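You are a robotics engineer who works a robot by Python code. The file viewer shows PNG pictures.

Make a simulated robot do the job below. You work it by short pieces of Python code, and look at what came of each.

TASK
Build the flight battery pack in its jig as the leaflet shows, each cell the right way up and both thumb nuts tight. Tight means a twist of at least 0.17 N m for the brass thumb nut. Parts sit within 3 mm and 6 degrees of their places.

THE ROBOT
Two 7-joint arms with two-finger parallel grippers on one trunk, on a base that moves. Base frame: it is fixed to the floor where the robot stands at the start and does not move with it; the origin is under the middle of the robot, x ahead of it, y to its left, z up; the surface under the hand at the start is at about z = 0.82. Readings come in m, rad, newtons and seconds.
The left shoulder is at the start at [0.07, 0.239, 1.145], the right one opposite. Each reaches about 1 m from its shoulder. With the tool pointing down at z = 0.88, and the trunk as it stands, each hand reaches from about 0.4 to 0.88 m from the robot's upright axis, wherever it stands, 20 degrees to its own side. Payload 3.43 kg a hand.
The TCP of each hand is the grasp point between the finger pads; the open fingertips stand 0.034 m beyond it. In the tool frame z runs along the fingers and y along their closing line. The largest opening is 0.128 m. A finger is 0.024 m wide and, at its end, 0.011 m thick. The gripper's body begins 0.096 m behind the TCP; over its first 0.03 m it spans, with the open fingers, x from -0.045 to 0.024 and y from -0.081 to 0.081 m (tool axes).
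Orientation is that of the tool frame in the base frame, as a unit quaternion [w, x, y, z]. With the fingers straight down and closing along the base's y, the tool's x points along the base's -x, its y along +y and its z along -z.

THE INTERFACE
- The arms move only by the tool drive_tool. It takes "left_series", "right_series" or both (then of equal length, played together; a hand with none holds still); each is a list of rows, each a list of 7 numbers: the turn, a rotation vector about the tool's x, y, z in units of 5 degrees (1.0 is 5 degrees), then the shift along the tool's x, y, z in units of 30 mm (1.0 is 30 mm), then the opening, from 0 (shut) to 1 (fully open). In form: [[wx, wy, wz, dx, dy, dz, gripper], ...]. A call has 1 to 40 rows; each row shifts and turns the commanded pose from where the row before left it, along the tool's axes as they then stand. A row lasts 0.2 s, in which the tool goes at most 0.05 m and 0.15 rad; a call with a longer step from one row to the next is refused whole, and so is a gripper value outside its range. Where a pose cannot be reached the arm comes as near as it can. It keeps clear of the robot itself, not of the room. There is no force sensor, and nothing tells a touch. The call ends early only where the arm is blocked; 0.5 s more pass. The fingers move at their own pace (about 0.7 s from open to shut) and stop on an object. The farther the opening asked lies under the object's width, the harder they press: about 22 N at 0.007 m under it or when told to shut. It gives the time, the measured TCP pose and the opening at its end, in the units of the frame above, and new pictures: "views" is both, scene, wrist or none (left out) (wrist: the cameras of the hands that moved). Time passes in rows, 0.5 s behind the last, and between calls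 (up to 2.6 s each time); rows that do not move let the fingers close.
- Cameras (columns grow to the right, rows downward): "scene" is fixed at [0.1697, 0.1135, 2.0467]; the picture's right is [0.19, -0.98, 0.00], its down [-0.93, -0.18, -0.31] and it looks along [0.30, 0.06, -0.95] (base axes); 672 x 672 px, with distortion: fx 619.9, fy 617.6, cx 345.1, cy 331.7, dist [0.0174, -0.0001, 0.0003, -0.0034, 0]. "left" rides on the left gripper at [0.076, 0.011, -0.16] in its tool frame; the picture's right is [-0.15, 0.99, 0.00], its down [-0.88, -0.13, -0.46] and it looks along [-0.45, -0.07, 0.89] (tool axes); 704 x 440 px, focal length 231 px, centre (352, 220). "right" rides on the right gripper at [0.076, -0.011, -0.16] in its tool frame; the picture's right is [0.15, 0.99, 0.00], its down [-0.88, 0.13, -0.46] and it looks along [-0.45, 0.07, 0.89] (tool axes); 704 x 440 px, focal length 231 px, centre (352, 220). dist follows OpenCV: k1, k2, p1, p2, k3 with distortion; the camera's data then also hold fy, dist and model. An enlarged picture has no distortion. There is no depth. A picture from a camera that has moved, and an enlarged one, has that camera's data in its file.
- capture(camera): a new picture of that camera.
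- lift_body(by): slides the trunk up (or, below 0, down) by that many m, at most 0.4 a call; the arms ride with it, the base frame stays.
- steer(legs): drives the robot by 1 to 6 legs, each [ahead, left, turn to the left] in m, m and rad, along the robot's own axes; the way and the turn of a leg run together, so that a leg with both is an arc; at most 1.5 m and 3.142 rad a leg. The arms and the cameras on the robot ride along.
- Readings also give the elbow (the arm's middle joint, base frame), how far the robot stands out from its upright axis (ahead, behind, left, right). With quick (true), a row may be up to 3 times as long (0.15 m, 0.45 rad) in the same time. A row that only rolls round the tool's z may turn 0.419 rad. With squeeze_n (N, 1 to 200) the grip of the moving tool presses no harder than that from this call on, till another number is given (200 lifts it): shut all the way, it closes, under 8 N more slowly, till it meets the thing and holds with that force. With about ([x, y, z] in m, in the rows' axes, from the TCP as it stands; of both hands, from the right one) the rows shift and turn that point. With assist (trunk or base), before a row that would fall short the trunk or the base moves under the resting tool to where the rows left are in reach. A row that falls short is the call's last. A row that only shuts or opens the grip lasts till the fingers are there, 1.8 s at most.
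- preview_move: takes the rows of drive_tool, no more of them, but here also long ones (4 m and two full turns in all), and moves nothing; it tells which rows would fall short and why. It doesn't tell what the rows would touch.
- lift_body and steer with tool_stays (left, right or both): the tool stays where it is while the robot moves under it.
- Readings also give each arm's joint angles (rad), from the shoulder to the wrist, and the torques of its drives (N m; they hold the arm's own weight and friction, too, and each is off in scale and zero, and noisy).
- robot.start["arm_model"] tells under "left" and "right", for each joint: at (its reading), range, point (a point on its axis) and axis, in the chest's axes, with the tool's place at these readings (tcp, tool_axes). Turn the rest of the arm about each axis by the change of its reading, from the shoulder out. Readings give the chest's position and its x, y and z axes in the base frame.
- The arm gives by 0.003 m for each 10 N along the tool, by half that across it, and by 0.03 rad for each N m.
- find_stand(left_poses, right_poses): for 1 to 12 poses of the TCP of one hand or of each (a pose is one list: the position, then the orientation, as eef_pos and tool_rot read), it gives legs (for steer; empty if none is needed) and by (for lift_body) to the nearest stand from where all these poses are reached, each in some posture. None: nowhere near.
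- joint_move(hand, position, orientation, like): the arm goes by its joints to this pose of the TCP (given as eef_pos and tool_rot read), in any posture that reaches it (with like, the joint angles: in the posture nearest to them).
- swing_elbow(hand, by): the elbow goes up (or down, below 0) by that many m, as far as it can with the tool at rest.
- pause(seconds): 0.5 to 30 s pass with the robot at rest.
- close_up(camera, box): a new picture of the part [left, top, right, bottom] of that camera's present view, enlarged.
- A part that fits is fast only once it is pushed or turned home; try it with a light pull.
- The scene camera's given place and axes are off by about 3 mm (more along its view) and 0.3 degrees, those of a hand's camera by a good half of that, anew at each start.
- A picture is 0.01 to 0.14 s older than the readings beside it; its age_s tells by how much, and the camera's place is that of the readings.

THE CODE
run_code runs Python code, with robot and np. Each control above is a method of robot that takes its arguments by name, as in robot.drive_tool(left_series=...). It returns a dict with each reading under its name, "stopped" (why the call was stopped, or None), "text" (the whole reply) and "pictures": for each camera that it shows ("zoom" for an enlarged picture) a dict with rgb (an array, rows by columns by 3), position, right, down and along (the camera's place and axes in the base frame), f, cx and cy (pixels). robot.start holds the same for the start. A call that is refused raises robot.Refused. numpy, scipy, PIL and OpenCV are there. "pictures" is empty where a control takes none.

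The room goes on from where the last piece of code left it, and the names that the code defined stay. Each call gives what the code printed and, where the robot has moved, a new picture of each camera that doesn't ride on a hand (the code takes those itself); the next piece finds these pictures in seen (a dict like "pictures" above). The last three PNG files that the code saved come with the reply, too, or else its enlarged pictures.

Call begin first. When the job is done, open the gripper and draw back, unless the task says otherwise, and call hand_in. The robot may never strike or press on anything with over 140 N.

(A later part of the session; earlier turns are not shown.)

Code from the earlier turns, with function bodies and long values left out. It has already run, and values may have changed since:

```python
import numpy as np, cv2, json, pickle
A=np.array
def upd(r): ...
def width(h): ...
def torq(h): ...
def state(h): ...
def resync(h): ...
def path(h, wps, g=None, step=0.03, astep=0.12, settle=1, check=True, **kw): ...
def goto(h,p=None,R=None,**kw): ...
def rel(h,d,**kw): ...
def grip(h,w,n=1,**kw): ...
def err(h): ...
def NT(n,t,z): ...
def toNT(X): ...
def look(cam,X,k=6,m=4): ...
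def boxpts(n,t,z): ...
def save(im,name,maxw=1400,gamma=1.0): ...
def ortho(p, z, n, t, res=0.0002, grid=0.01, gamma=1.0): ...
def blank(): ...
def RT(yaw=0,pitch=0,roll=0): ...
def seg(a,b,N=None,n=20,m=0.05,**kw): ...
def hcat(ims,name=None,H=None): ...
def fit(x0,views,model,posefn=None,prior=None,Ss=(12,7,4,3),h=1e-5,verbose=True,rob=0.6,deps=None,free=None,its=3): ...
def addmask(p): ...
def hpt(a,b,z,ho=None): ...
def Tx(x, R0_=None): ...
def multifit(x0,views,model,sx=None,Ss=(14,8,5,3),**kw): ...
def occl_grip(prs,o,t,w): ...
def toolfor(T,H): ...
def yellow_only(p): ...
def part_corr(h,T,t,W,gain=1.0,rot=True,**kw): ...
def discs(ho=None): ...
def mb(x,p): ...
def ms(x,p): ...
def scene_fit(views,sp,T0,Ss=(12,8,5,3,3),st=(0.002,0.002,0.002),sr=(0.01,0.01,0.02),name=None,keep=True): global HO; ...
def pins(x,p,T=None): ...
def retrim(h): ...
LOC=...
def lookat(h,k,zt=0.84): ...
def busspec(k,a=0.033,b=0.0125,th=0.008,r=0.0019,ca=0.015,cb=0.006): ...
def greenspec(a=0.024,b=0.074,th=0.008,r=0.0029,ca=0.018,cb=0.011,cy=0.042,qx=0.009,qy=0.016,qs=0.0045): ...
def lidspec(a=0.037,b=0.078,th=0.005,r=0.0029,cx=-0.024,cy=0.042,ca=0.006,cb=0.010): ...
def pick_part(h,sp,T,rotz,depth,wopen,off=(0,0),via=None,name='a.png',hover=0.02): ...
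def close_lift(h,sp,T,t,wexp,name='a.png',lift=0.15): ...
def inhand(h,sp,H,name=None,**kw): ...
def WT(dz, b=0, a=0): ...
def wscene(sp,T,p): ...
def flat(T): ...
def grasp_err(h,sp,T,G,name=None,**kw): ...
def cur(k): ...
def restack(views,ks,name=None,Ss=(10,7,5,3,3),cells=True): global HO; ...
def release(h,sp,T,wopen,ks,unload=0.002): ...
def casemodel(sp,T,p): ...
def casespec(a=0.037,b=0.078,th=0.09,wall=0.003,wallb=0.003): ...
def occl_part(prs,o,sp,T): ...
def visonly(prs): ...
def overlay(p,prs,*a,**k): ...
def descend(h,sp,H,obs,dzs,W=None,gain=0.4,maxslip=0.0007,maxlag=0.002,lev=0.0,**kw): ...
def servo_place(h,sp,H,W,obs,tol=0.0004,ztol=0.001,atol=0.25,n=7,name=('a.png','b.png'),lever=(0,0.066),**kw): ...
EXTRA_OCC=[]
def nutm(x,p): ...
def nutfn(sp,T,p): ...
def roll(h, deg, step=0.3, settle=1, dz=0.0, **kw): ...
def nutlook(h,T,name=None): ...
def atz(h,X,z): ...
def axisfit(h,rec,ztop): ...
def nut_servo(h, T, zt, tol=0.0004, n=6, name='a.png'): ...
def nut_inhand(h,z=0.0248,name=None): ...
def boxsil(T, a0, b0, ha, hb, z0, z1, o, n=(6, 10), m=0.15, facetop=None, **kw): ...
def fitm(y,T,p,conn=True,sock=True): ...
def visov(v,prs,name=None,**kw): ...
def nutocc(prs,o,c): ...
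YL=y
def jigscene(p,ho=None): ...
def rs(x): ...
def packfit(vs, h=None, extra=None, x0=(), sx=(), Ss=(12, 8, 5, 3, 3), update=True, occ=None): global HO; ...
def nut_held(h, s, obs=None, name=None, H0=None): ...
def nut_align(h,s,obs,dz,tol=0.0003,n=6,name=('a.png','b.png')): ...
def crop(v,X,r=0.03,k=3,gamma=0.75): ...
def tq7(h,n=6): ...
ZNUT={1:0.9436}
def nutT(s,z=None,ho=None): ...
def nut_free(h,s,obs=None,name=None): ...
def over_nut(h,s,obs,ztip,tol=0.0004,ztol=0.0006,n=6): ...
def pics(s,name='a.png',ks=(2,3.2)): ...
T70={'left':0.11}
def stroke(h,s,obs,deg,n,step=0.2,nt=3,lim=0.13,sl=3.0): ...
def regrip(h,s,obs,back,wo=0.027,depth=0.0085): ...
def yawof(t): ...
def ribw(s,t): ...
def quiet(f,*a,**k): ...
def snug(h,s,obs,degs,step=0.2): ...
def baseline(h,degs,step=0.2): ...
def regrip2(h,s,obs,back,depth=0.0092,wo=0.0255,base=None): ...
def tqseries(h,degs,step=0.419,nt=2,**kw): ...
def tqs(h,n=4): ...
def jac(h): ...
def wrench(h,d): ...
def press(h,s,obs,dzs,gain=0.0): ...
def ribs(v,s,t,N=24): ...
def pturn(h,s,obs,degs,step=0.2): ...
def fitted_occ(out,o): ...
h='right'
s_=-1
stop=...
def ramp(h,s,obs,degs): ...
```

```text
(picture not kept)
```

```python
h='right'; s_=-1
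grip(h,0.027,n=2); rel(h,[0,0,0.016],step=0.005); roll(h,270,step=0.4,settle=1); grip(h,0.015,n=2)
baseline(h,[5]*16); roll(h,80,step=0.4,settle=2)
e,t=over_nut(h,s_,'left',0.9445,tol=0.0005,ztol=0.0008); print(yawof(t))
PRESS=dict(tq0=tqs(h,8),J=jac(h),zc=e[2])
e,t=press(h,s_,'left',[0.002]*6); pics(s_); blank()
```

```text
free-running first reading 0.079 +- 0.008 [0.08 0.06 0.1  0.   0.09 0.05 0.06 0.06 0.12 0.09 0.09 0.04 0.08 0.09 0.13 0.12]
nut top 941.46 axis-post [1.83 0.15] tips z 949.7 tilt [0.21 0.13] fit 0.31/247 0.27/374 dx 1.5 HO [ 0.33 -0.29 -3.23] err [-0.3 -2.6  4.3] J7 -2.05 tq7 0.04 w 0.0149
nut top 941.54 axis-post [-0.81  0.17] tips z 945.3 tilt [0.23 0.16] fit 0.31/215 0.28/357 dx 1.4 HO [ 0.37 -0.34 -3.19] err [-2.3 -1.3  7.1] J7 -2.05 tq7 0.14 w 0.0149
nut top 941.65 axis-post [-0.01 -0.91] tips z 944.7 tilt [0.28 0.18] fit 0.47/243 0.27/357 dx 1.4 HO [ 0.44 -0.38 -2.65] err [-2.4 -3.   6.5] J7 -2.05 tq7 0.02 w 0.0149
nut top 941.61 axis-post [0.16 0.17] tips z 944.8 tilt [0.32 0.12] fit 0.43/245 0.29/352 dx 1.3 HO [ 0.49 -0.47 -2.58] err [ 0.3 -2.1  5.5] J7 -2.05 tq7 0.08 w 0.0149
48.925819870114374
tips 943.32 lag 0.57 axis [0.08 0.17] tilt [0.28 0.11] force on tool [-0.2 -1.4  2.7] w 0.0149 nut 941.62 fit 0.45/240 0.29/347 dx 1.3 HO [ 0.45 -0.55 -2.57]
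tips 941.23 lag 0.47 axis [0.26 0.27] tilt [0.31 0.13] force on tool [0.4 0.2 0.4] w 0.0149 nut 941.63 fit 0.51/241 0.28/345 dx 1.3 HO [ 0.45 -0.55 -2.57]
tips 941.30 lag 2.54 axis [0.19 0.21] tilt [0.15 0.13] force on tool [ 2.1 -1.5  9.1] w 0.0149 nut 941.64 fit 0.42/230 0.29/346 dx 1.3 HO [ 0.47 -0.49 -2.4 ]
tips 941.23 lag 4.48 axis [0.21 0.22] tilt [0.02 0.08] force on tool [ 2.6  1.  13.8] w 0.0149 nut 941.64 fit 0.35/215 0.27/348 dx 1.4 HO [ 0.43 -0.45 -2.66]
tips 941.23 lag 6.48 axis [0.21 0.21] tilt [-0.03  0.05] force on tool [ 1.3 -3.6 20.3] w 0.0149 nut 941.67 fit 0.32/219 0.28/348 dx 1.8 HO [ 0.42 -0.46 -2.99]
tips 941.20 lag 8.44 axis [0.21 0.22] tilt [-0.03  0.1 ] force on tool [ 1.  -3.6 27. ] w 0.0149 nut 941.68 fit 0.34/218 0.29/350 dx 1.8 HO [ 0.43 -0.49 -3.2 ]
at 1493 s; pictures: scene, a.png, z.png
```

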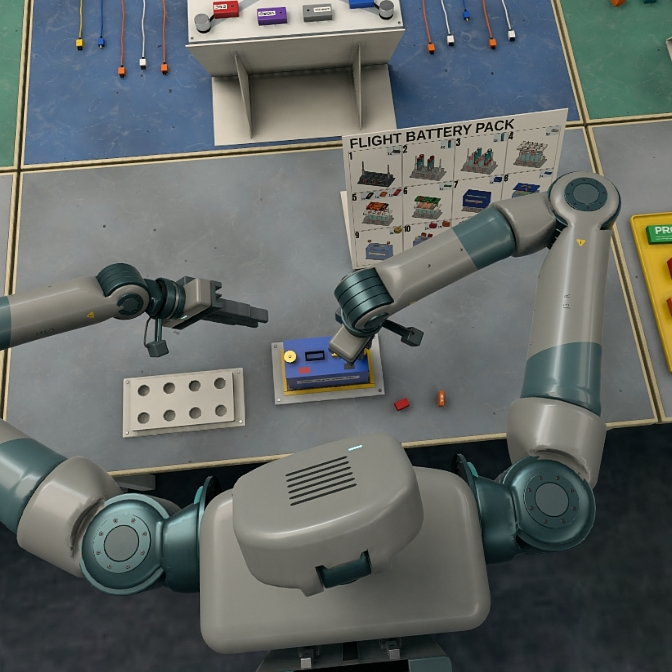

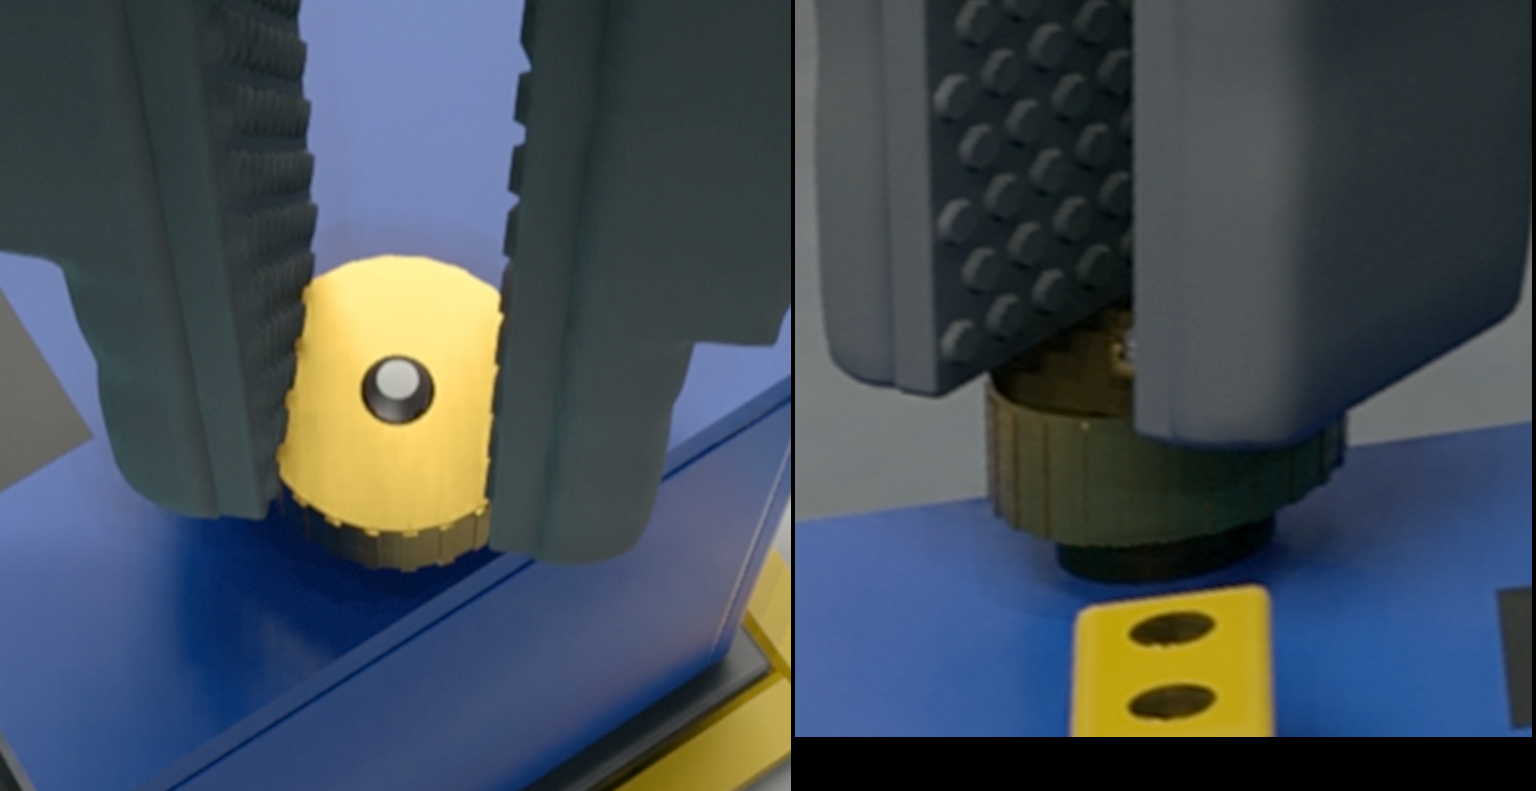

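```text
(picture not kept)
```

```python
e,t=press(h,s_,'left',[0.0015,0.0015])
e,t=pturn(h,s_,'left',[5]*22); pics(s_); blank()
```

```text
tips 941.14 lag 9.88 axis [0.23 0.23] tilt [-0.06  0.11] force on tool [ 1.  -3.9 32.1] w 0.0149 nut 941.70 fit 0.36/223 0.28/351 dx 1.9 HO [ 0.42 -0.49 -3.39]
tips 941.07 lag 11.32 axis [0.23 0.24] tilt [-0.07  0.12] force on tool [-0.5 -4.4 37.2] w 0.0149 nut 941.67 fit 0.31/224 0.28/352 dx 1.8 HO [ 0.41 -0.48 -3.25]
  start yaw 48.9 rib world 1.3
  yaw 44.3 rib 0.6 (0.18) adv 0.7 sum 0.7 tq 0.22 yawerr 0.43 axis [  0.    0.3 941. ] F [-0. -2. 34.] w 0.0147 fit 0.31 [ 0.4 -0.4 -4.3]
  yaw 39.5 rib 0.5 (0.16) adv 0.1 sum 0.9 tq 0.22 yawerr 0.56 axis [ -0.    0.1 940.8] F [ 0. -3. 37.] w 0.0151 fit 0.37 [ 0.4 -0.4 -4.2]
  yaw 33.9 rib 0.4 (0.16) adv 0.1 sum 1.0 tq 0.15 yawerr -0.08 axis [  0.3   0.5 941.1] F [ 2. -4. 34.] w 0.0158 fit 0.30 [ 0.4 -0.3 -4.9]
  yaw 29.2 rib 0.7 (0.11) adv -0.3 sum 0.7 tq 0.18 yawerr 0.25 axis [  0.6   0.9 940.8] F [ 2.  0. 34.] w 0.0158 fit 0.36 [ 0.4 -0.3 -4.4]
  yaw 24.4 rib 0.5 (0.14) adv 0.2 sum 0.8 tq 0.25 yawerr 0.46 axis [  0.5   0.9 941. ] F [ 0. -3. 34.] w 0.0156 fit 0.40 [ 0.4 -0.2 -4.8]
  yaw 19.0 rib 14.7 (0.18) adv 0.7 sum 1.6 tq 0.18 yawerr -0.01 axis [  0.4   0.8 941.1] F [-2. -0. 35.] w 0.0152 fit 0.39 [ 0.4 -0.2 -4.7]
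  yaw 14.4 rib 13.4 (0.17) adv 1.4 sum 2.9 tq 0.21 yawerr 0.31 axis [  0.6   0.8 941.1] F [-1.  1. 33.] w 0.0152 fit 0.37 [ 0.4 -0.1 -4.3]
  yaw 9.1 rib 13.4 (0.06) adv -0.0 sum 2.9 tq 0.20 yawerr 0.23 axis [  0.6   0.7 941.2] F [ 1.  1. 33.] w 0.0151 fit 0.39 [ 0.4 -0.1 -5.1]
  yaw 4.2 rib 13.7 (0.18) adv -0.3 sum 2.6 tq 0.22 yawerr 0.33 axis [  0.6   0.5 941.3] F [ 1. -2. 33.] w 0.0151 fit 0.33 [ 0.4  0.1 -4.4]
  yaw -0.8 rib 11.7 (0.10) adv 2.0 sum 4.6 tq 0.23 yawerr 0.09 axis [  0.6   0.4 941.1] F [ 2. -3. 33.] w 0.015 fit 0.43 [ 0.4 -0.1 -5.1]
  yaw -5.6 rib 12.8 (0.04) adv -1.1 sum 3.5 tq 0.13 yawerr 0.49 axis [  0.6   0.4 941.2] F [-0. -4. 34.] w 0.015 fit 0.38 [ 0.3 -0.  -6. ]
  yaw -11.1 rib 12.2 (0.09) adv 0.6 sum 4.1 tq 0.08 yawerr -0.15 axis [ -0.    0.2 941.2] F [-1. -2. 34.] w 0.0155 fit 0.39 [ 0.3  0.  -5.6]
  yaw -15.9 rib 11.3 (0.10) adv 0.9 sum 5.0 tq 0.13 yawerr 0.15 axis [  0.7   0.2 941.3] F [ 0. -3. 34.] w 0.016 fit 0.45 [ 0.3  0.1 -5.4]
  yaw -20.5 rib 9.8 (0.10) adv 1.5 sum 6.5 tq 0.23 yawerr 0.34 axis [  0.7   0.4 941.3] F [ 0. -1. 34.] w 0.0157 fit 0.53 [ 0.3  0.1 -5.4]
  yaw -26.0 rib 11.4 (0.16) adv -1.6 sum 4.9 tq 0.30 yawerr 0.06 axis [  0.6   0.3 941.4] F [ 1. -3. 34.] w 0.0157 fit 0.50 [ 0.3  0.2 -6.6]
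  yaw -30.7 rib 10.3 (0.15) adv 1.1 sum 6.0 tq 0.23 yawerr 0.34 axis [  0.4   0.5 941.3] F [-0. -2. 34.] w 0.0154 fit 0.52 [ 0.3  0.2 -6.6]
  yaw -35.7 rib 2.7 (0.04) adv 7.5 sum 13.6 tq 0.29 yawerr 0.35 axis [  0.3   0.5 941.3] F [ 0. -3. 33.] w 0.0154 fit 0.48 [ 0.3  0.2 -6.8]
  yaw -40.6 rib 8.4 (0.05) adv 9.3 sum 22.9 tq 0.21 yawerr 0.34 axis [  0.3   0.5 941.3] F [ 0.  0. 34.] w 0.0152 fit 0.54 [ 0.3  0.2 -6.8]
  yaw -45.8 rib 7.0 (0.15) adv 1.4 sum 24.3 tq 0.14 yawerr 0.03 axis [  0.3   0.4 941.1] F [-0. -0. 35.] w 0.0146 fit 0.53 [ 0.3  0.2 -6.8]
  yaw -50.6 rib 8.3 (0.10) adv -1.3 sum 23.0 tq 0.24 yawerr 0.38 axis [  0.3   0.4 941.3] F [-2.  2. 33.] w 0.0148 fit 0.51 [ 0.3  0.2 -6.8]
  yaw -56.0 rib 9.5 (0.15) adv -1.2 sum 21.8 tq 0.08 yawerr 0.09 axis [  0.1   0.4 941.2] F [ 1. -0. 33.] w 0.0149 fit 0.51 [ 0.3  0.2 -6.8]
  yaw -61.0 rib 9.0 (0.13) adv 0.5 sum 22.3 tq 0.12 yawerr 0.05 axis [  0.1   0.3 941.2] F [-0.  1. 32.] w 0.0156 fit 0.44 [ 0.1  0.2 -7. ]
mean first 0.193 +- 0.013 yaw err 0.23
at 1511 s; pictures: scene, a.png, z.png
```

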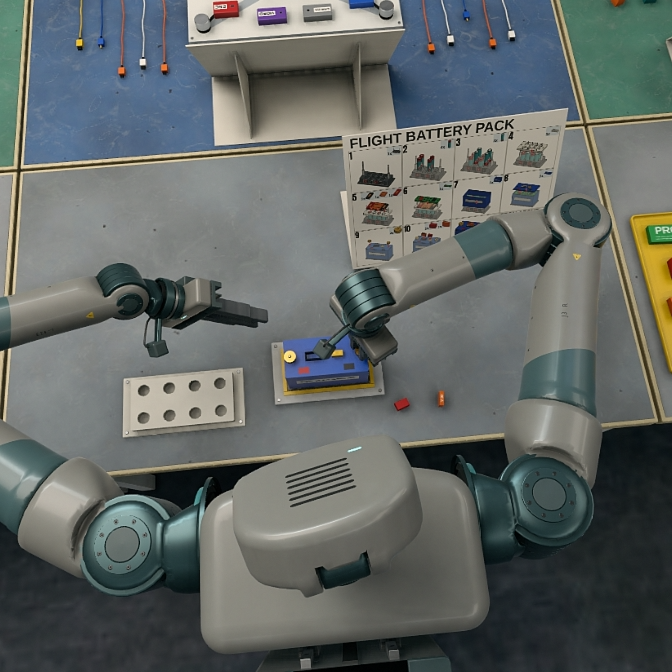

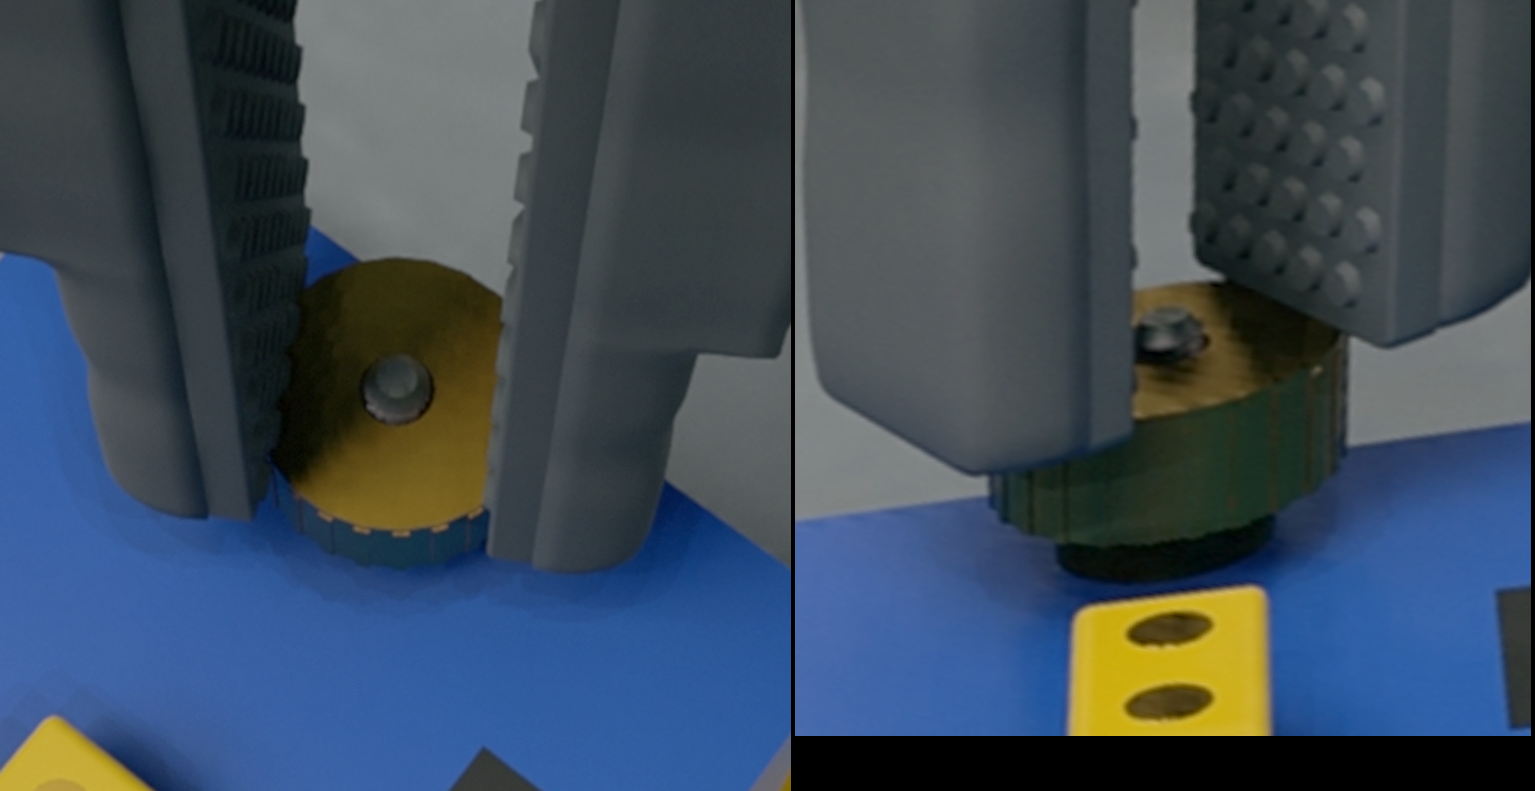

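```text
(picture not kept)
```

```python
def pturn(h,s,obs,degs,step=0.2,every=1):
    e,t=quiet(nut_free,h,s,obs); w0=ribw(s,t)[0]; print('  start yaw %.1f'%yawof(t),'rib world %.1f'%w0); Q=[]; tot=0; pend=0
    for i,d in enumerate(degs):
        r=roll(h,-d,step=step,settle=0); q0=r[h+'_joint torques'][6]; W=wrench(h,torq(h)-PRESS['tq0']); e,t=quiet(nut_free,h,s,obs); w,ph,a=ribw(s,t); Q.append(q0); pend+=d
        adv=np.nan
        if a>0.075: lo=min(pend/2,5)-7.5; adv=(w0-w-lo)%15+lo; w0=w; tot+=adv; pend=0
        print('  yaw %.1f'%yawof(t),'rib %.1f (%.2f) adv %.1f sum %.1f'%(w,a,adv,tot),'tq %.2f'%q0,'axis',np.round(e*1000,1),'F',np.round(toNT(W[:3]),0),'w',width(h),'fit %.2f'%max(packfit.med))
        if np.abs(e[:2]).max()>0.0025 or e[2]<0.9395: print('HALT'); break
    print('mean first %.3f +- %.3f'%(np.mean(Q),np.std(Q)/np.sqrt(len(Q)))); return e,t
def unload(h):
    e,t=quiet(nut_free,h,s_,None); lag=e[2]-PRESS['zc']; rel(h,[0,0,lag-0.001],step=0.003,settle=1); rel(h,[0,0,0.006],step=0.003,settle=1)
def setpress(h,s,obs,back,wo,lag):
    roll(h,back,step=0.4,settle=1); grip(h,0.02,n=1); grip(h,wo,n=2)
    e,t=quiet(over_nut,h,s,obs,0.9447,tol=0.0005,ztol=0.0008); print('over',np.round(e*1000,1),'yaw %.0f'%yawof(t),'w',width(h))
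    PRESS.update(tq0=tqs(h,6),J=jac(h),zc=e[2]); d=e[2]-0.9412+lag-0.0005; n=int(np.ceil(d/0.004))
    return press(h,s,obs,[d/n]*n)
h='right'; s_=-1
unload(h); e,t=setpress(h,s_,'left',110,0.0115,0.0108)
e,t=pturn(h,s_,'left',[5]*12); pics(s_); blank()
```

```text
over [  0.3  -0.3 945.2] yaw 49 w 0.0121
tips 941.42 lag -0.20 axis [ 0.08 -0.28] tilt [0.39 0.05] force on tool [-0.6 -0.3  2.4] w 0.0121 nut 941.67 fit 0.39/234 0.26/351 dx 1.2 HO [ 0.23  0.07 -5.91]
tips 941.01 lag 2.96 axis [ 0.17 -0.23] tilt [ 0.26 -0.  ] force on tool [-0.5 -2.  11.7] w 0.0121 nut 941.62 fit 0.48/235 0.28/356 dx 1.2 HO [ 0.26  0.01 -5.61]
tips 941.02 lag 6.55 axis [ 0.17 -0.24] tilt [ 0.22 -0.04] force on tool [-0.4 -1.7 23.8] w 0.0121 nut 941.59 fit 0.48/233 0.27/350 dx 1.1 HO [ 0.29 -0.01 -5.64]
tips 941.05 lag 10.15 axis [ 0.16 -0.24] tilt [ 0.2  -0.05] force on tool [-1.3 -2.5 32.9] w 0.0121 nut 941.66 fit 0.49/229 0.28/350 dx 1.1 HO [ 0.29 -0.03 -5.53]
  start yaw 48.9 rib world 10.0
  yaw 44.4 rib 4.9 (0.17) adv 5.2 sum 5.2 tq 0.27 axis [  0.1  -0.2 941. ] F [-1. -3. 32.] w 0.0121 fit 0.31
  yaw 39.1 rib 0.2 (0.16) adv 4.6 sum 9.8 tq 0.31 axis [  0.1  -0.2 940.9] F [-1. -3. 31.] w 0.0121 fit 0.33
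  yaw 34.4 rib 9.9 (0.21) adv 5.3 sum 15.1 tq 0.23 axis [  0.1  -0.2 940.9] F [-1. -2. 29.] w 0.0121 fit 0.34
  yaw 29.2 rib 4.8 (0.19) adv 5.1 sum 20.2 tq 0.24 axis [  0.1  -0.3 941.1] F [-2. -3. 28.] w 0.0121 fit 0.39
  yaw 24.5 rib 14.5 (0.16) adv 5.4 sum 25.6 tq 0.29 axis [  0.   -0.3 941.2] F [-1. -2. 28.] w 0.0121 fit 0.39
  yaw 19.3 rib 9.8 (0.16) adv 4.6 sum 30.2 tq 0.30 axis [ -0.   -0.4 941.3] F [-1. -3. 29.] w 0.0121 fit 0.39
  yaw 14.5 rib 5.1 (0.18) adv 4.7 sum 34.9 tq 0.28 axis [ -0.   -0.4 941.3] F [-1. -2. 28.] w 0.0121 fit 0.41
  yaw 9.4 rib 0.9 (0.16) adv 4.2 sum 39.2 tq 0.33 axis [ -0.1  -0.4 941.2] F [-1. -2. 28.] w 0.0121 fit 0.42
  yaw 4.3 rib 10.1 (0.13) adv 5.7 sum 44.9 tq 0.37 axis [ -0.1  -0.4 941.3] F [-1. -2. 32.] w 0.0121 fit 0.34
  yaw -0.5 rib 6.6 (0.15) adv 3.6 sum 48.5 tq 0.33 axis [ -0.2  -0.3 941.4] F [ 0. -3. 32.] w 0.0121 fit 0.42
  yaw -5.5 rib 0.7 (0.20) adv 5.9 sum 54.4 tq 0.37 axis [ -0.2  -0.3 941.3] F [-1. -5. 32.] w 0.0121 fit 0.38
  yaw -10.6 rib 9.3 (0.15) adv 6.4 sum 60.7 tq 0.39 axis [ -0.2  -0.3 941.3] F [-3. -6. 31.] w 0.0121 fit 0.39
mean first 0.309 +- 0.014
at 1531 s; pictures: scene, a.png, z.png
```

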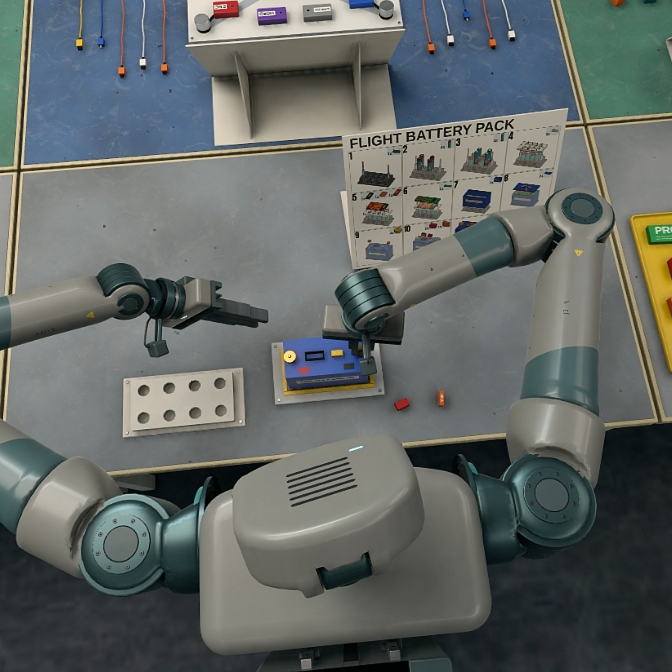

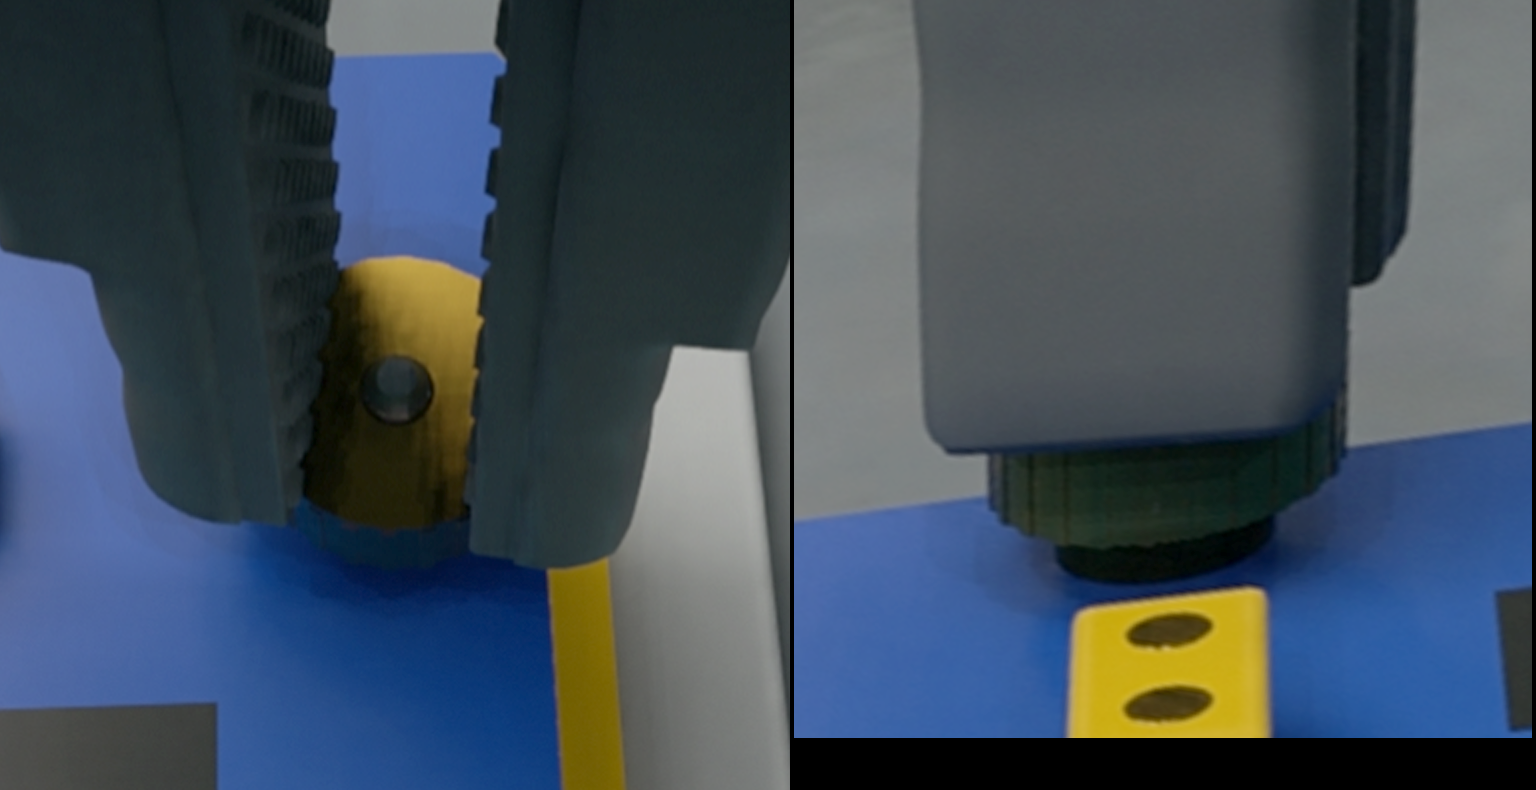

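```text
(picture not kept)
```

```python
unload(h); grip(h,0.03,n=2); rel(h,[0,0,0.015],settle=2)
e,t=nut_free(h,s_,'left'); print(ribw(s_,t)); NUTS={1,-1}
vs=packfit.views; EXTRA_OCC[:]=[fitted_occ,lambda out,o:occl_grip(out,o,t,0.03)]
restack(vs,[0,1],name=('b.png','c.png')); EXTRA_OCC[:]=[fitted_occ]; pics(s_); print(ZNUT)
```

```text
nut top 941.40 axis-post [-0.88 -0.18] tips z 961.3 tilt [-0.11  0.12] fit 0.39/403 0.25/405 dx 0.9 HO [ 0.27  0.3  -6.36] err [-1.8 -2.6  5.1] J7 -1.00 tq7 0.06 w 0.0298
(np.float64(11.120568416907677), np.float64(7.339504705816032), np.float64(0.1619660358864169))
fit n/med|r|: 339/0.33 353/0.26
  stack 0 [  0.02  -0.43 920.27] mm [-0.08  0.02 -0.18] deg
  stack 1 [ -0.3    0.39 927.32] mm [-0.06  0.09 -0.1 ] deg
  HO [ 0.1154  0.2889 -4.5145]
{1: np.float64(0.9412763246528189), -1: np.float64(0.9413982002860513)}
at 1535 s; pictures: scene, b.png, c.png, a.png
```

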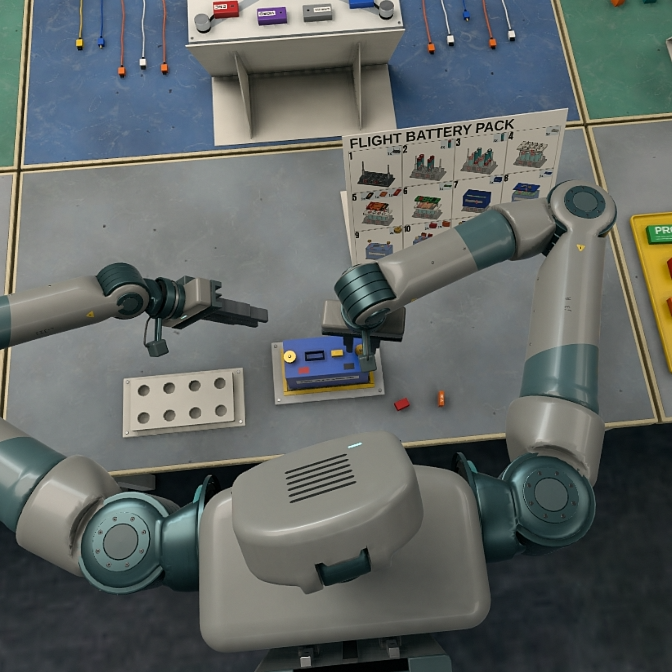

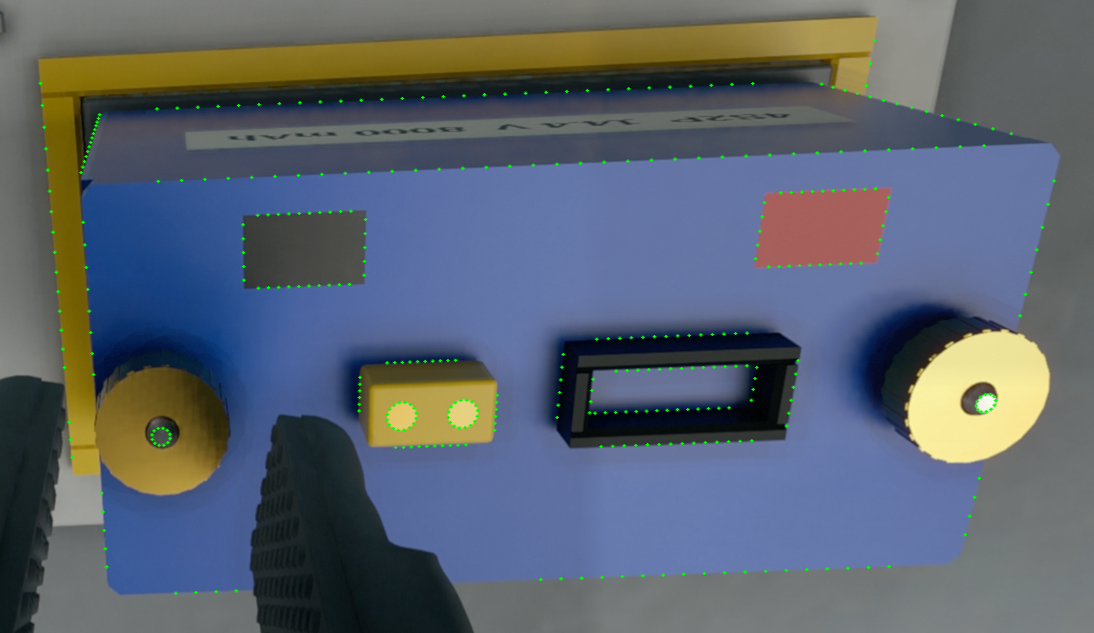

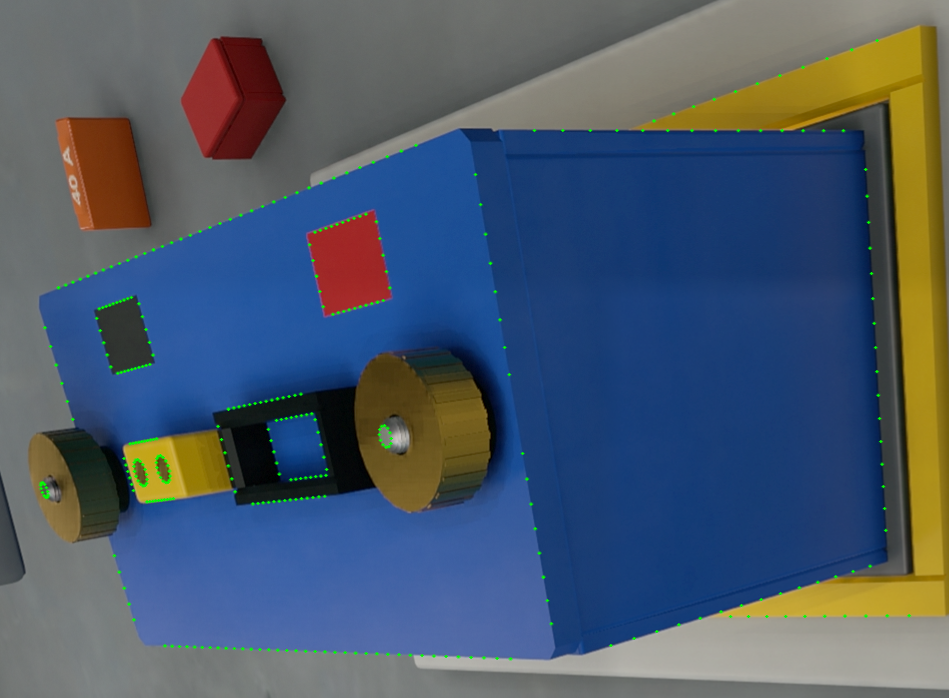

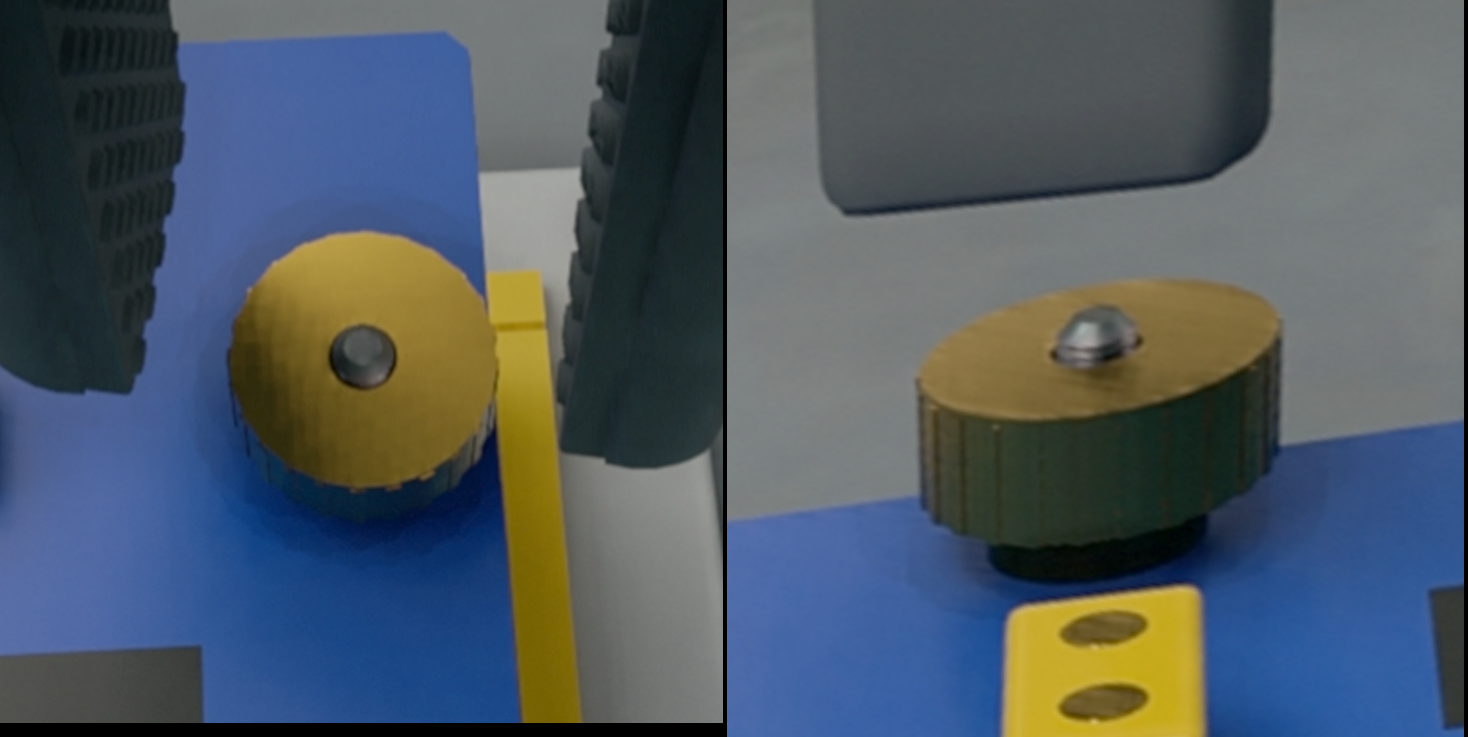

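```python
retrim('left'); goto('left',NT(0.585,0.32,0.98),RT(0,0,-45),settle=1)
h='right'; s_=1; NUTS={-1}
retrim(h); path(h,[(hpt(0,-0.066,1.01),RT(0)),(hpt(0,0.066,1.01),RT(20)),(hpt(0,0.066,0.992),RT(20))],settle=2); retrim(h); state(h)
e,t=setpress(h,s_,'left',10,0.0115,0.0115)
e,t=pturn(h,s_,'left',[3]*5); pics(s_)
unload(h); grip(h,0.03,n=2); rel(h,[0,0,0.03],settle=2); NUTS={1,-1}; blank()
```

```text
right p [0.4491 0.2754 0.9908] ypr [36.47  0.14 -0.07] w 0.0298 q [ 1.44  0.09 -1.58  2.12 -1.7   1.62 -1.47]
over [ -0.4  -0.  944.8] yaw 30 w 0.012
tips 941.65 lag 0.50 axis [-0.4   0.23] tilt [0.19 0.31] force on tool [0.3 0.7 0. ] w 0.012 nut 941.57 fit 0.38/394 0.14/181 dx 1.6 HO [ 0.18  0.39 -3.62]
tips 941.57 lag 4.07 axis [-0.4   0.24] tilt [0.11 0.23] force on tool [-0.9 -1.5 11.9] w 0.012 nut 941.57 fit 0.36/390 0.16/181 dx 1.6 HO [ 0.17  0.4  -3.72]
tips 941.55 lag 7.70 axis [-0.39  0.24] tilt [0.03 0.16] force on tool [-0.6 -2.  20.7] w 0.012 nut 941.54 fit 0.37/392 0.18/181 dx 1.3 HO [ 0.28  0.45 -2.62]
tips 941.52 lag 11.32 axis [-0.39  0.25] tilt [0.01 0.14] force on tool [-3.4 -5.2 29.8] w 0.012 nut 941.51 fit 0.39/392 0.17/182 dx 1.1 HO [ 0.32  0.48 -2.41]
  start yaw 29.9 rib world 8.6
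  yaw 27.3 rib 5.1 (0.14) adv 3.5 sum 3.5 tq 0.38 axis [ -0.4   0.3 941.6] F [-4. -4. 31.] w 0.012 fit 0.40
  yaw 24.5 rib 2.7 (0.17) adv 2.4 sum 5.9 tq 0.35 axis [ -0.4   0.3 941.6] F [-4. -3. 30.] w 0.012 fit 0.39
  yaw 21.7 rib 0.6 (0.21) adv 2.2 sum 8.0 tq 0.36 axis [ -0.4   0.3 941.5] F [-4. -3. 32.] w 0.012 fit 0.41
  yaw 18.5 rib 13.4 (0.11) adv 2.2 sum 10.2 tq 0.38 axis [ -0.4   0.3 941.6] F [-2.  0. 29.] w 0.012 fit 0.41
  yaw 15.4 rib 8.5 (0.11) adv 4.9 sum 15.1 tq 0.35 axis [ -0.3   0.4 941.5] F [-0. -4. 30.] w 0.012 fit 0.41
mean first 0.364 +- 0.006
at 1555 s; pictures: scene, a.png, z.png
```

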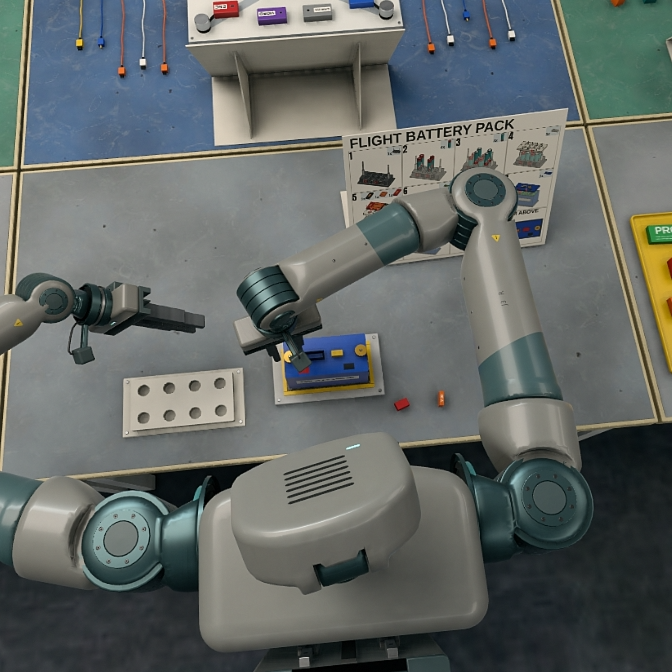

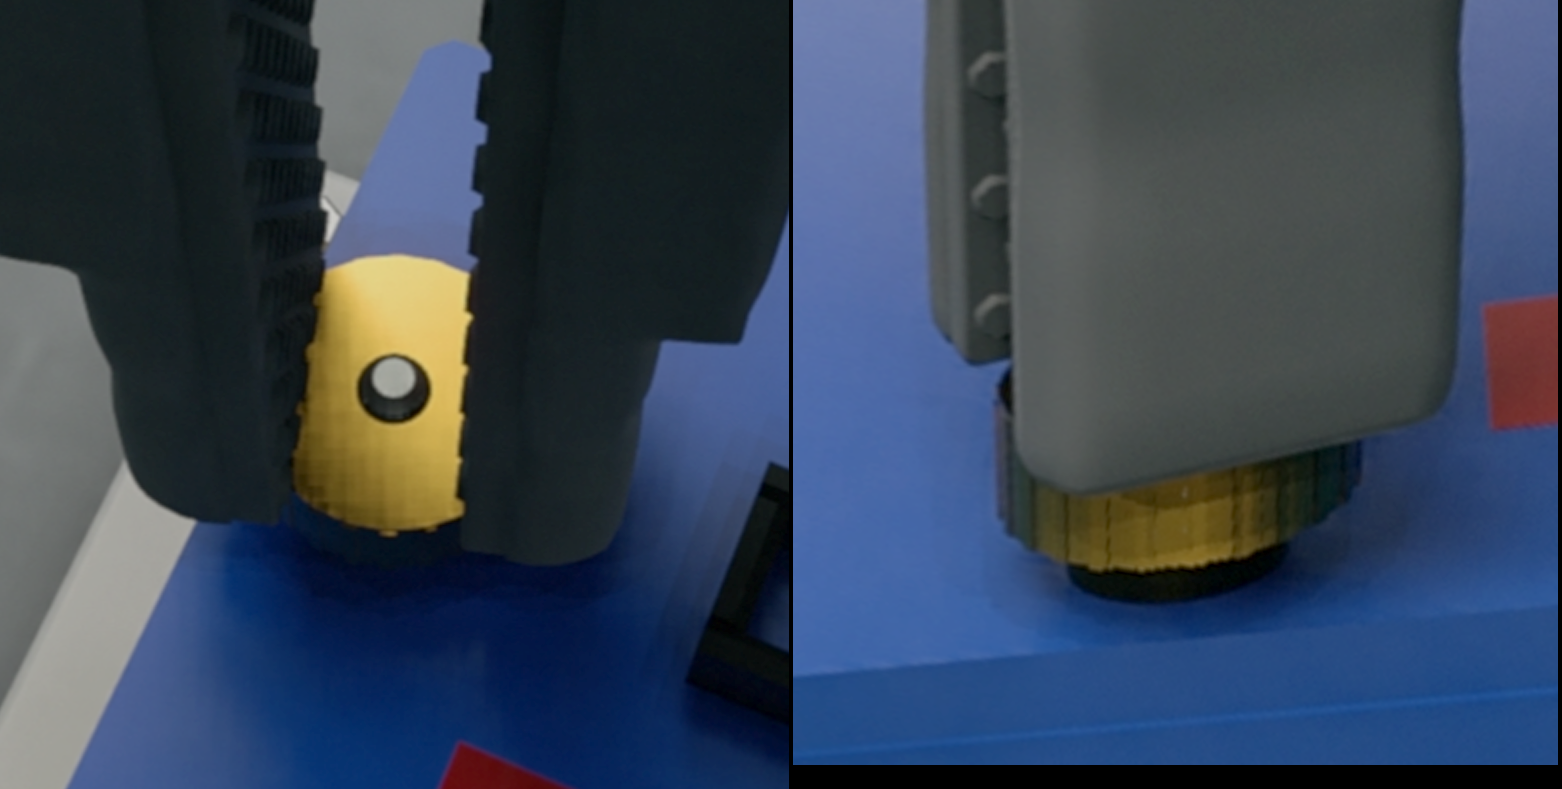

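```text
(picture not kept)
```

```python
h='right'; retrim(h); path(h,[(NT(0.52,0.12,1.06),RT(10)),(NT(0.58,-0.14,1.06),RT(0))],settle=1); grip(h,0.05)
retrim('left'); goto('left',NT(0.62,0.34,1.05),RT(0,0,-30),settle=1)
r=upd(robot.steer(legs=[[-0.07,0.0,0.0]])); print(r['stopped'],toNT([*r['robot x, y, heading'][:2],0])); resync('left'); resync('right')
FB=boxpts((0.395,0.45),(-0.175,-0.05),(0.82,0.845)); VF=[]
for (n_,t_,z_,yaw) in [(0.50,-0.12,0.98,0),(0.43,-0.14,0.96,0),(0.43,-0.20,0.96,70),(0.45,-0.13,0.98,-80)]:
    goto(h,NT(n_,t_,z_),RT(yaw),settle=2); retrim(h); VF.append(addmask(look(h,FB))); state(h)
ims=[hcat([crop(v,NT(*LOC[k][:2],0.83),r=0.025,k=1.6) for v in VF]) for k in ('fuse','cap')]
save(ims[0],'a.png',maxw=1700); save(ims[1],'b.png',maxw=1700); blank()
```

```text
None [0.0609 0.0666 0.    ]
right p [0.5103 0.0279 0.9786] ypr [16.44 -0.11 -0.02] w 0.05 q [ 1.36  0.78 -1.47  2.33 -1.72  1.64 -1.61]
right p [ 0.4536 -0.0107  0.962 ] ypr [16.32 -0.24  0.08] w 0.05 q [ 1.3   0.85 -1.52  2.52 -1.8   1.63 -1.49]
right p [ 0.4719 -0.0679  0.9598] ypr [86.6   0.09  0.24] w 0.05 q [ 1.35  1.04 -1.58  2.51 -1.8   1.54 -2.9 ]
right p [0.466  0.0041 0.9798] ypr [-63.5   -0.06  -0.1 ] w 0.05 q [ 1.28  0.81 -1.41  2.47 -1.74  1.69 -0.12]
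at 1573 s; pictures: scene, a.png, b.png, z.png
```

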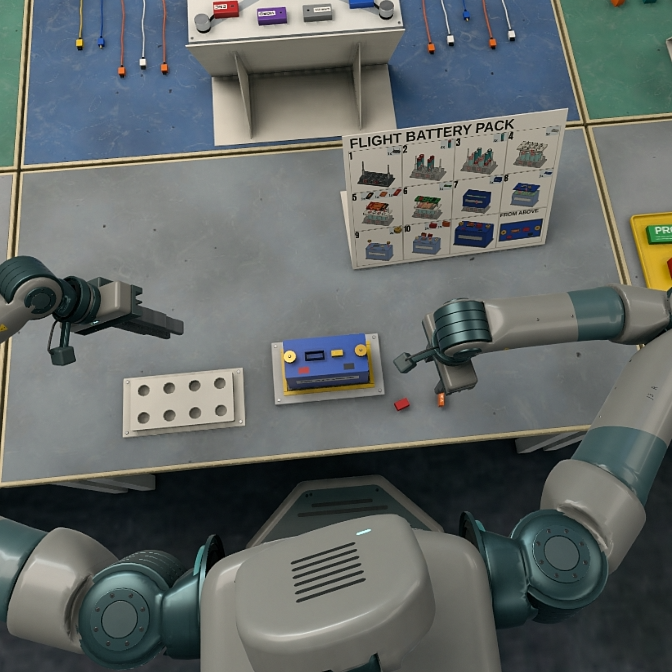

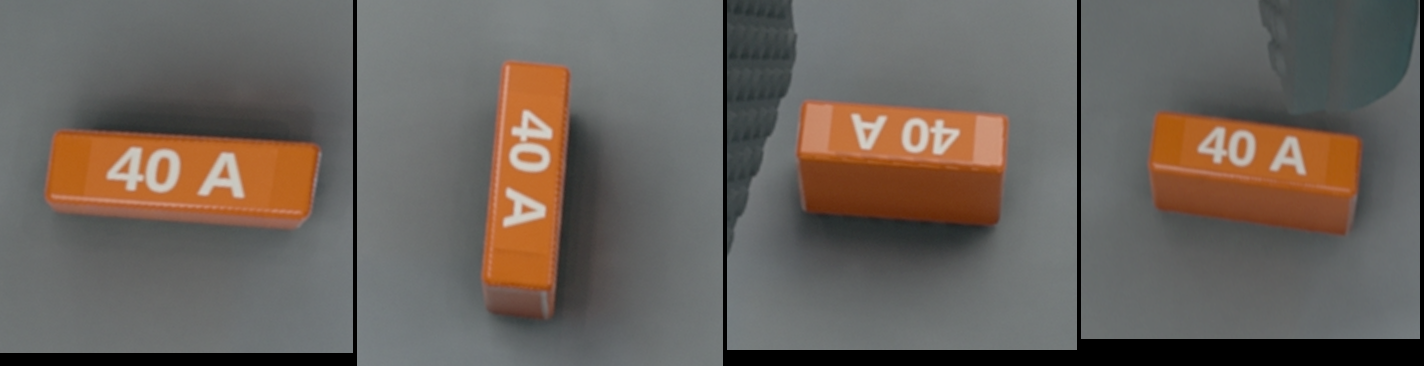

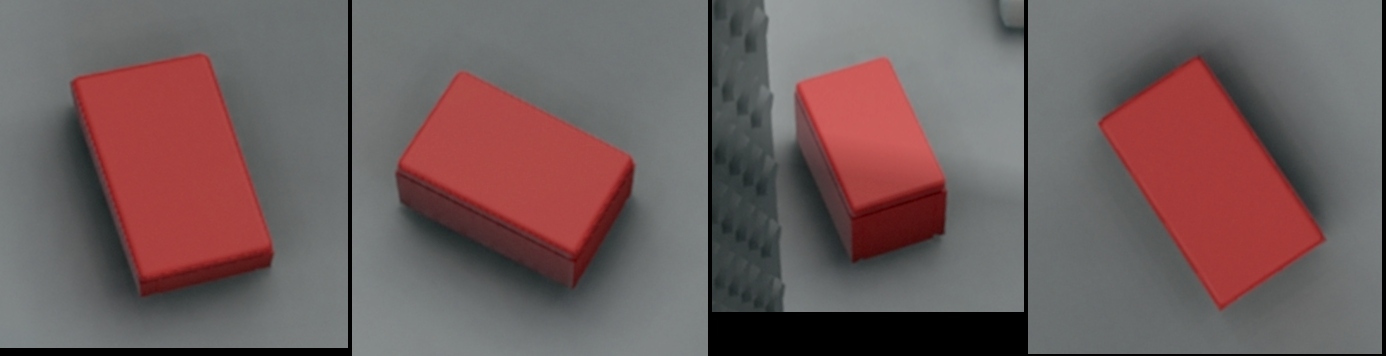

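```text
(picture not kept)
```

```python
def boxfn(sp,T,p):
    out=boxsil(T,0,0,sp['a'],sp['b'],-sp['th'],0,p['position'],n=(8,16),m=0.14,ch='red',pol=-1,thr=5)
    c,R=T; ol=R.T@(p['position']-c); a,b=sp['a'],sp['b']
    # upright outline edges
    for sa in (1,-1):
        for sb in (1,-1):
            d=seg(c+R@A([sa*(a-0.0002),sb*(b-0.0002),-0.0015]),c+R@A([sa*(a-0.0002),sb*(b-0.0002),-sp['th']+0.0015]),R@A([sa,sb,0]),5,ch='red',pol=-1,thr=5)
            d['vis']=np.full(5,(sa*ol[0]>a+0.004)!=(sb*ol[1]>b+0.004) and min(abs(sa*ol[0]-a),abs(sb*ol[1]-b))>0.006); out.append(d)
    return out
def initrect(v,k,z):
    n0,t0=LOC[k][:2]; im=ortho(v,z,(n0-.03,n0+.03),(t0-.03,t0+.03),grid=0).astype(float); m=((im[...,0]-im[...,2])>50).astype(np.uint8)
    (x,y),(w,hh),an=cv2.minAreaRect(cv2.findNonZero(m)); print(k,n0+.03-y*.0002,t0+.03-x*.0002,w*.2,hh*.2,an); return im.astype(np.uint8)
hcat([initrect(VF[0],'fuse',0.838),initrect(VF[3],'cap',0.834)],'c.png')
def fitbox(x0,name):
    def m(x,p): return boxfn(dict(a=x[4],b=x[5],th=x[2]-0.8198),Tx(x[:4]),p)
    x=multifit(x0,VF,m,sx=[.01,.01,.005,.2,.003,.003],Ss=(16,10,6,4,3)); hcat([visov(v,m(x,v),m=20,k=2) for v in fit.views],name); return x
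```

```text
fuse 0.42373309595111447 -0.15209742146471616 10.043415832519532 29.121401977539065 7.765166282653809
cap 0.4209841890377092 -0.07363784548433218 15.954158020019532 25.903082275390627 70.23283386230469
at 1573 s; pictures: c.png
```

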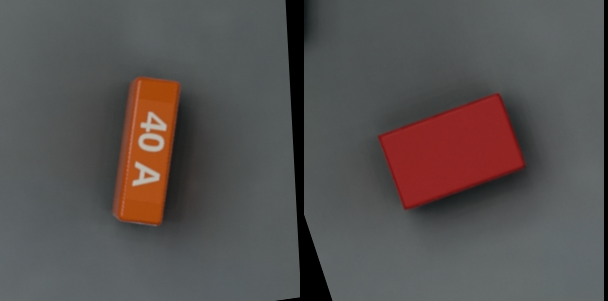

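```python
xf=fitbox([0.4237,-0.1525,0.838,np.radians(-97.8),0.0046,0.0145],'a.png')
xc=fitbox([0.421,-0.0736,0.834,np.radians(19.8),0.0078,0.0128],'b.png'); blank(); print(YL*1000)
```

```text
fit n/med|r|: 58/0.43 53/0.20 53/0.16 49/0.20
x [  423.5   -151.72   839.29 -1703.84     4.54    14.42] 
sd [0.33 0.33 0.34 4.55 0.05 0.04] max view shift 0.72
fit n/med|r|: 58/0.28 58/0.12 58/0.14 48/0.08
x [420.95 -73.1  834.38 345.49   7.99  12.95] 
sd [0.33 0.34 0.31 4.28 0.04 0.05] max view shift 0.65
[ -0.048  -21.9732   5.3583  10.3588  12.1719   5.0048   2.4269  -0.0444  20.0348   8.024   18.0067   5.0984  15.175    8.5822]
at 1573 s; pictures: a.png, b.png, z.png
```

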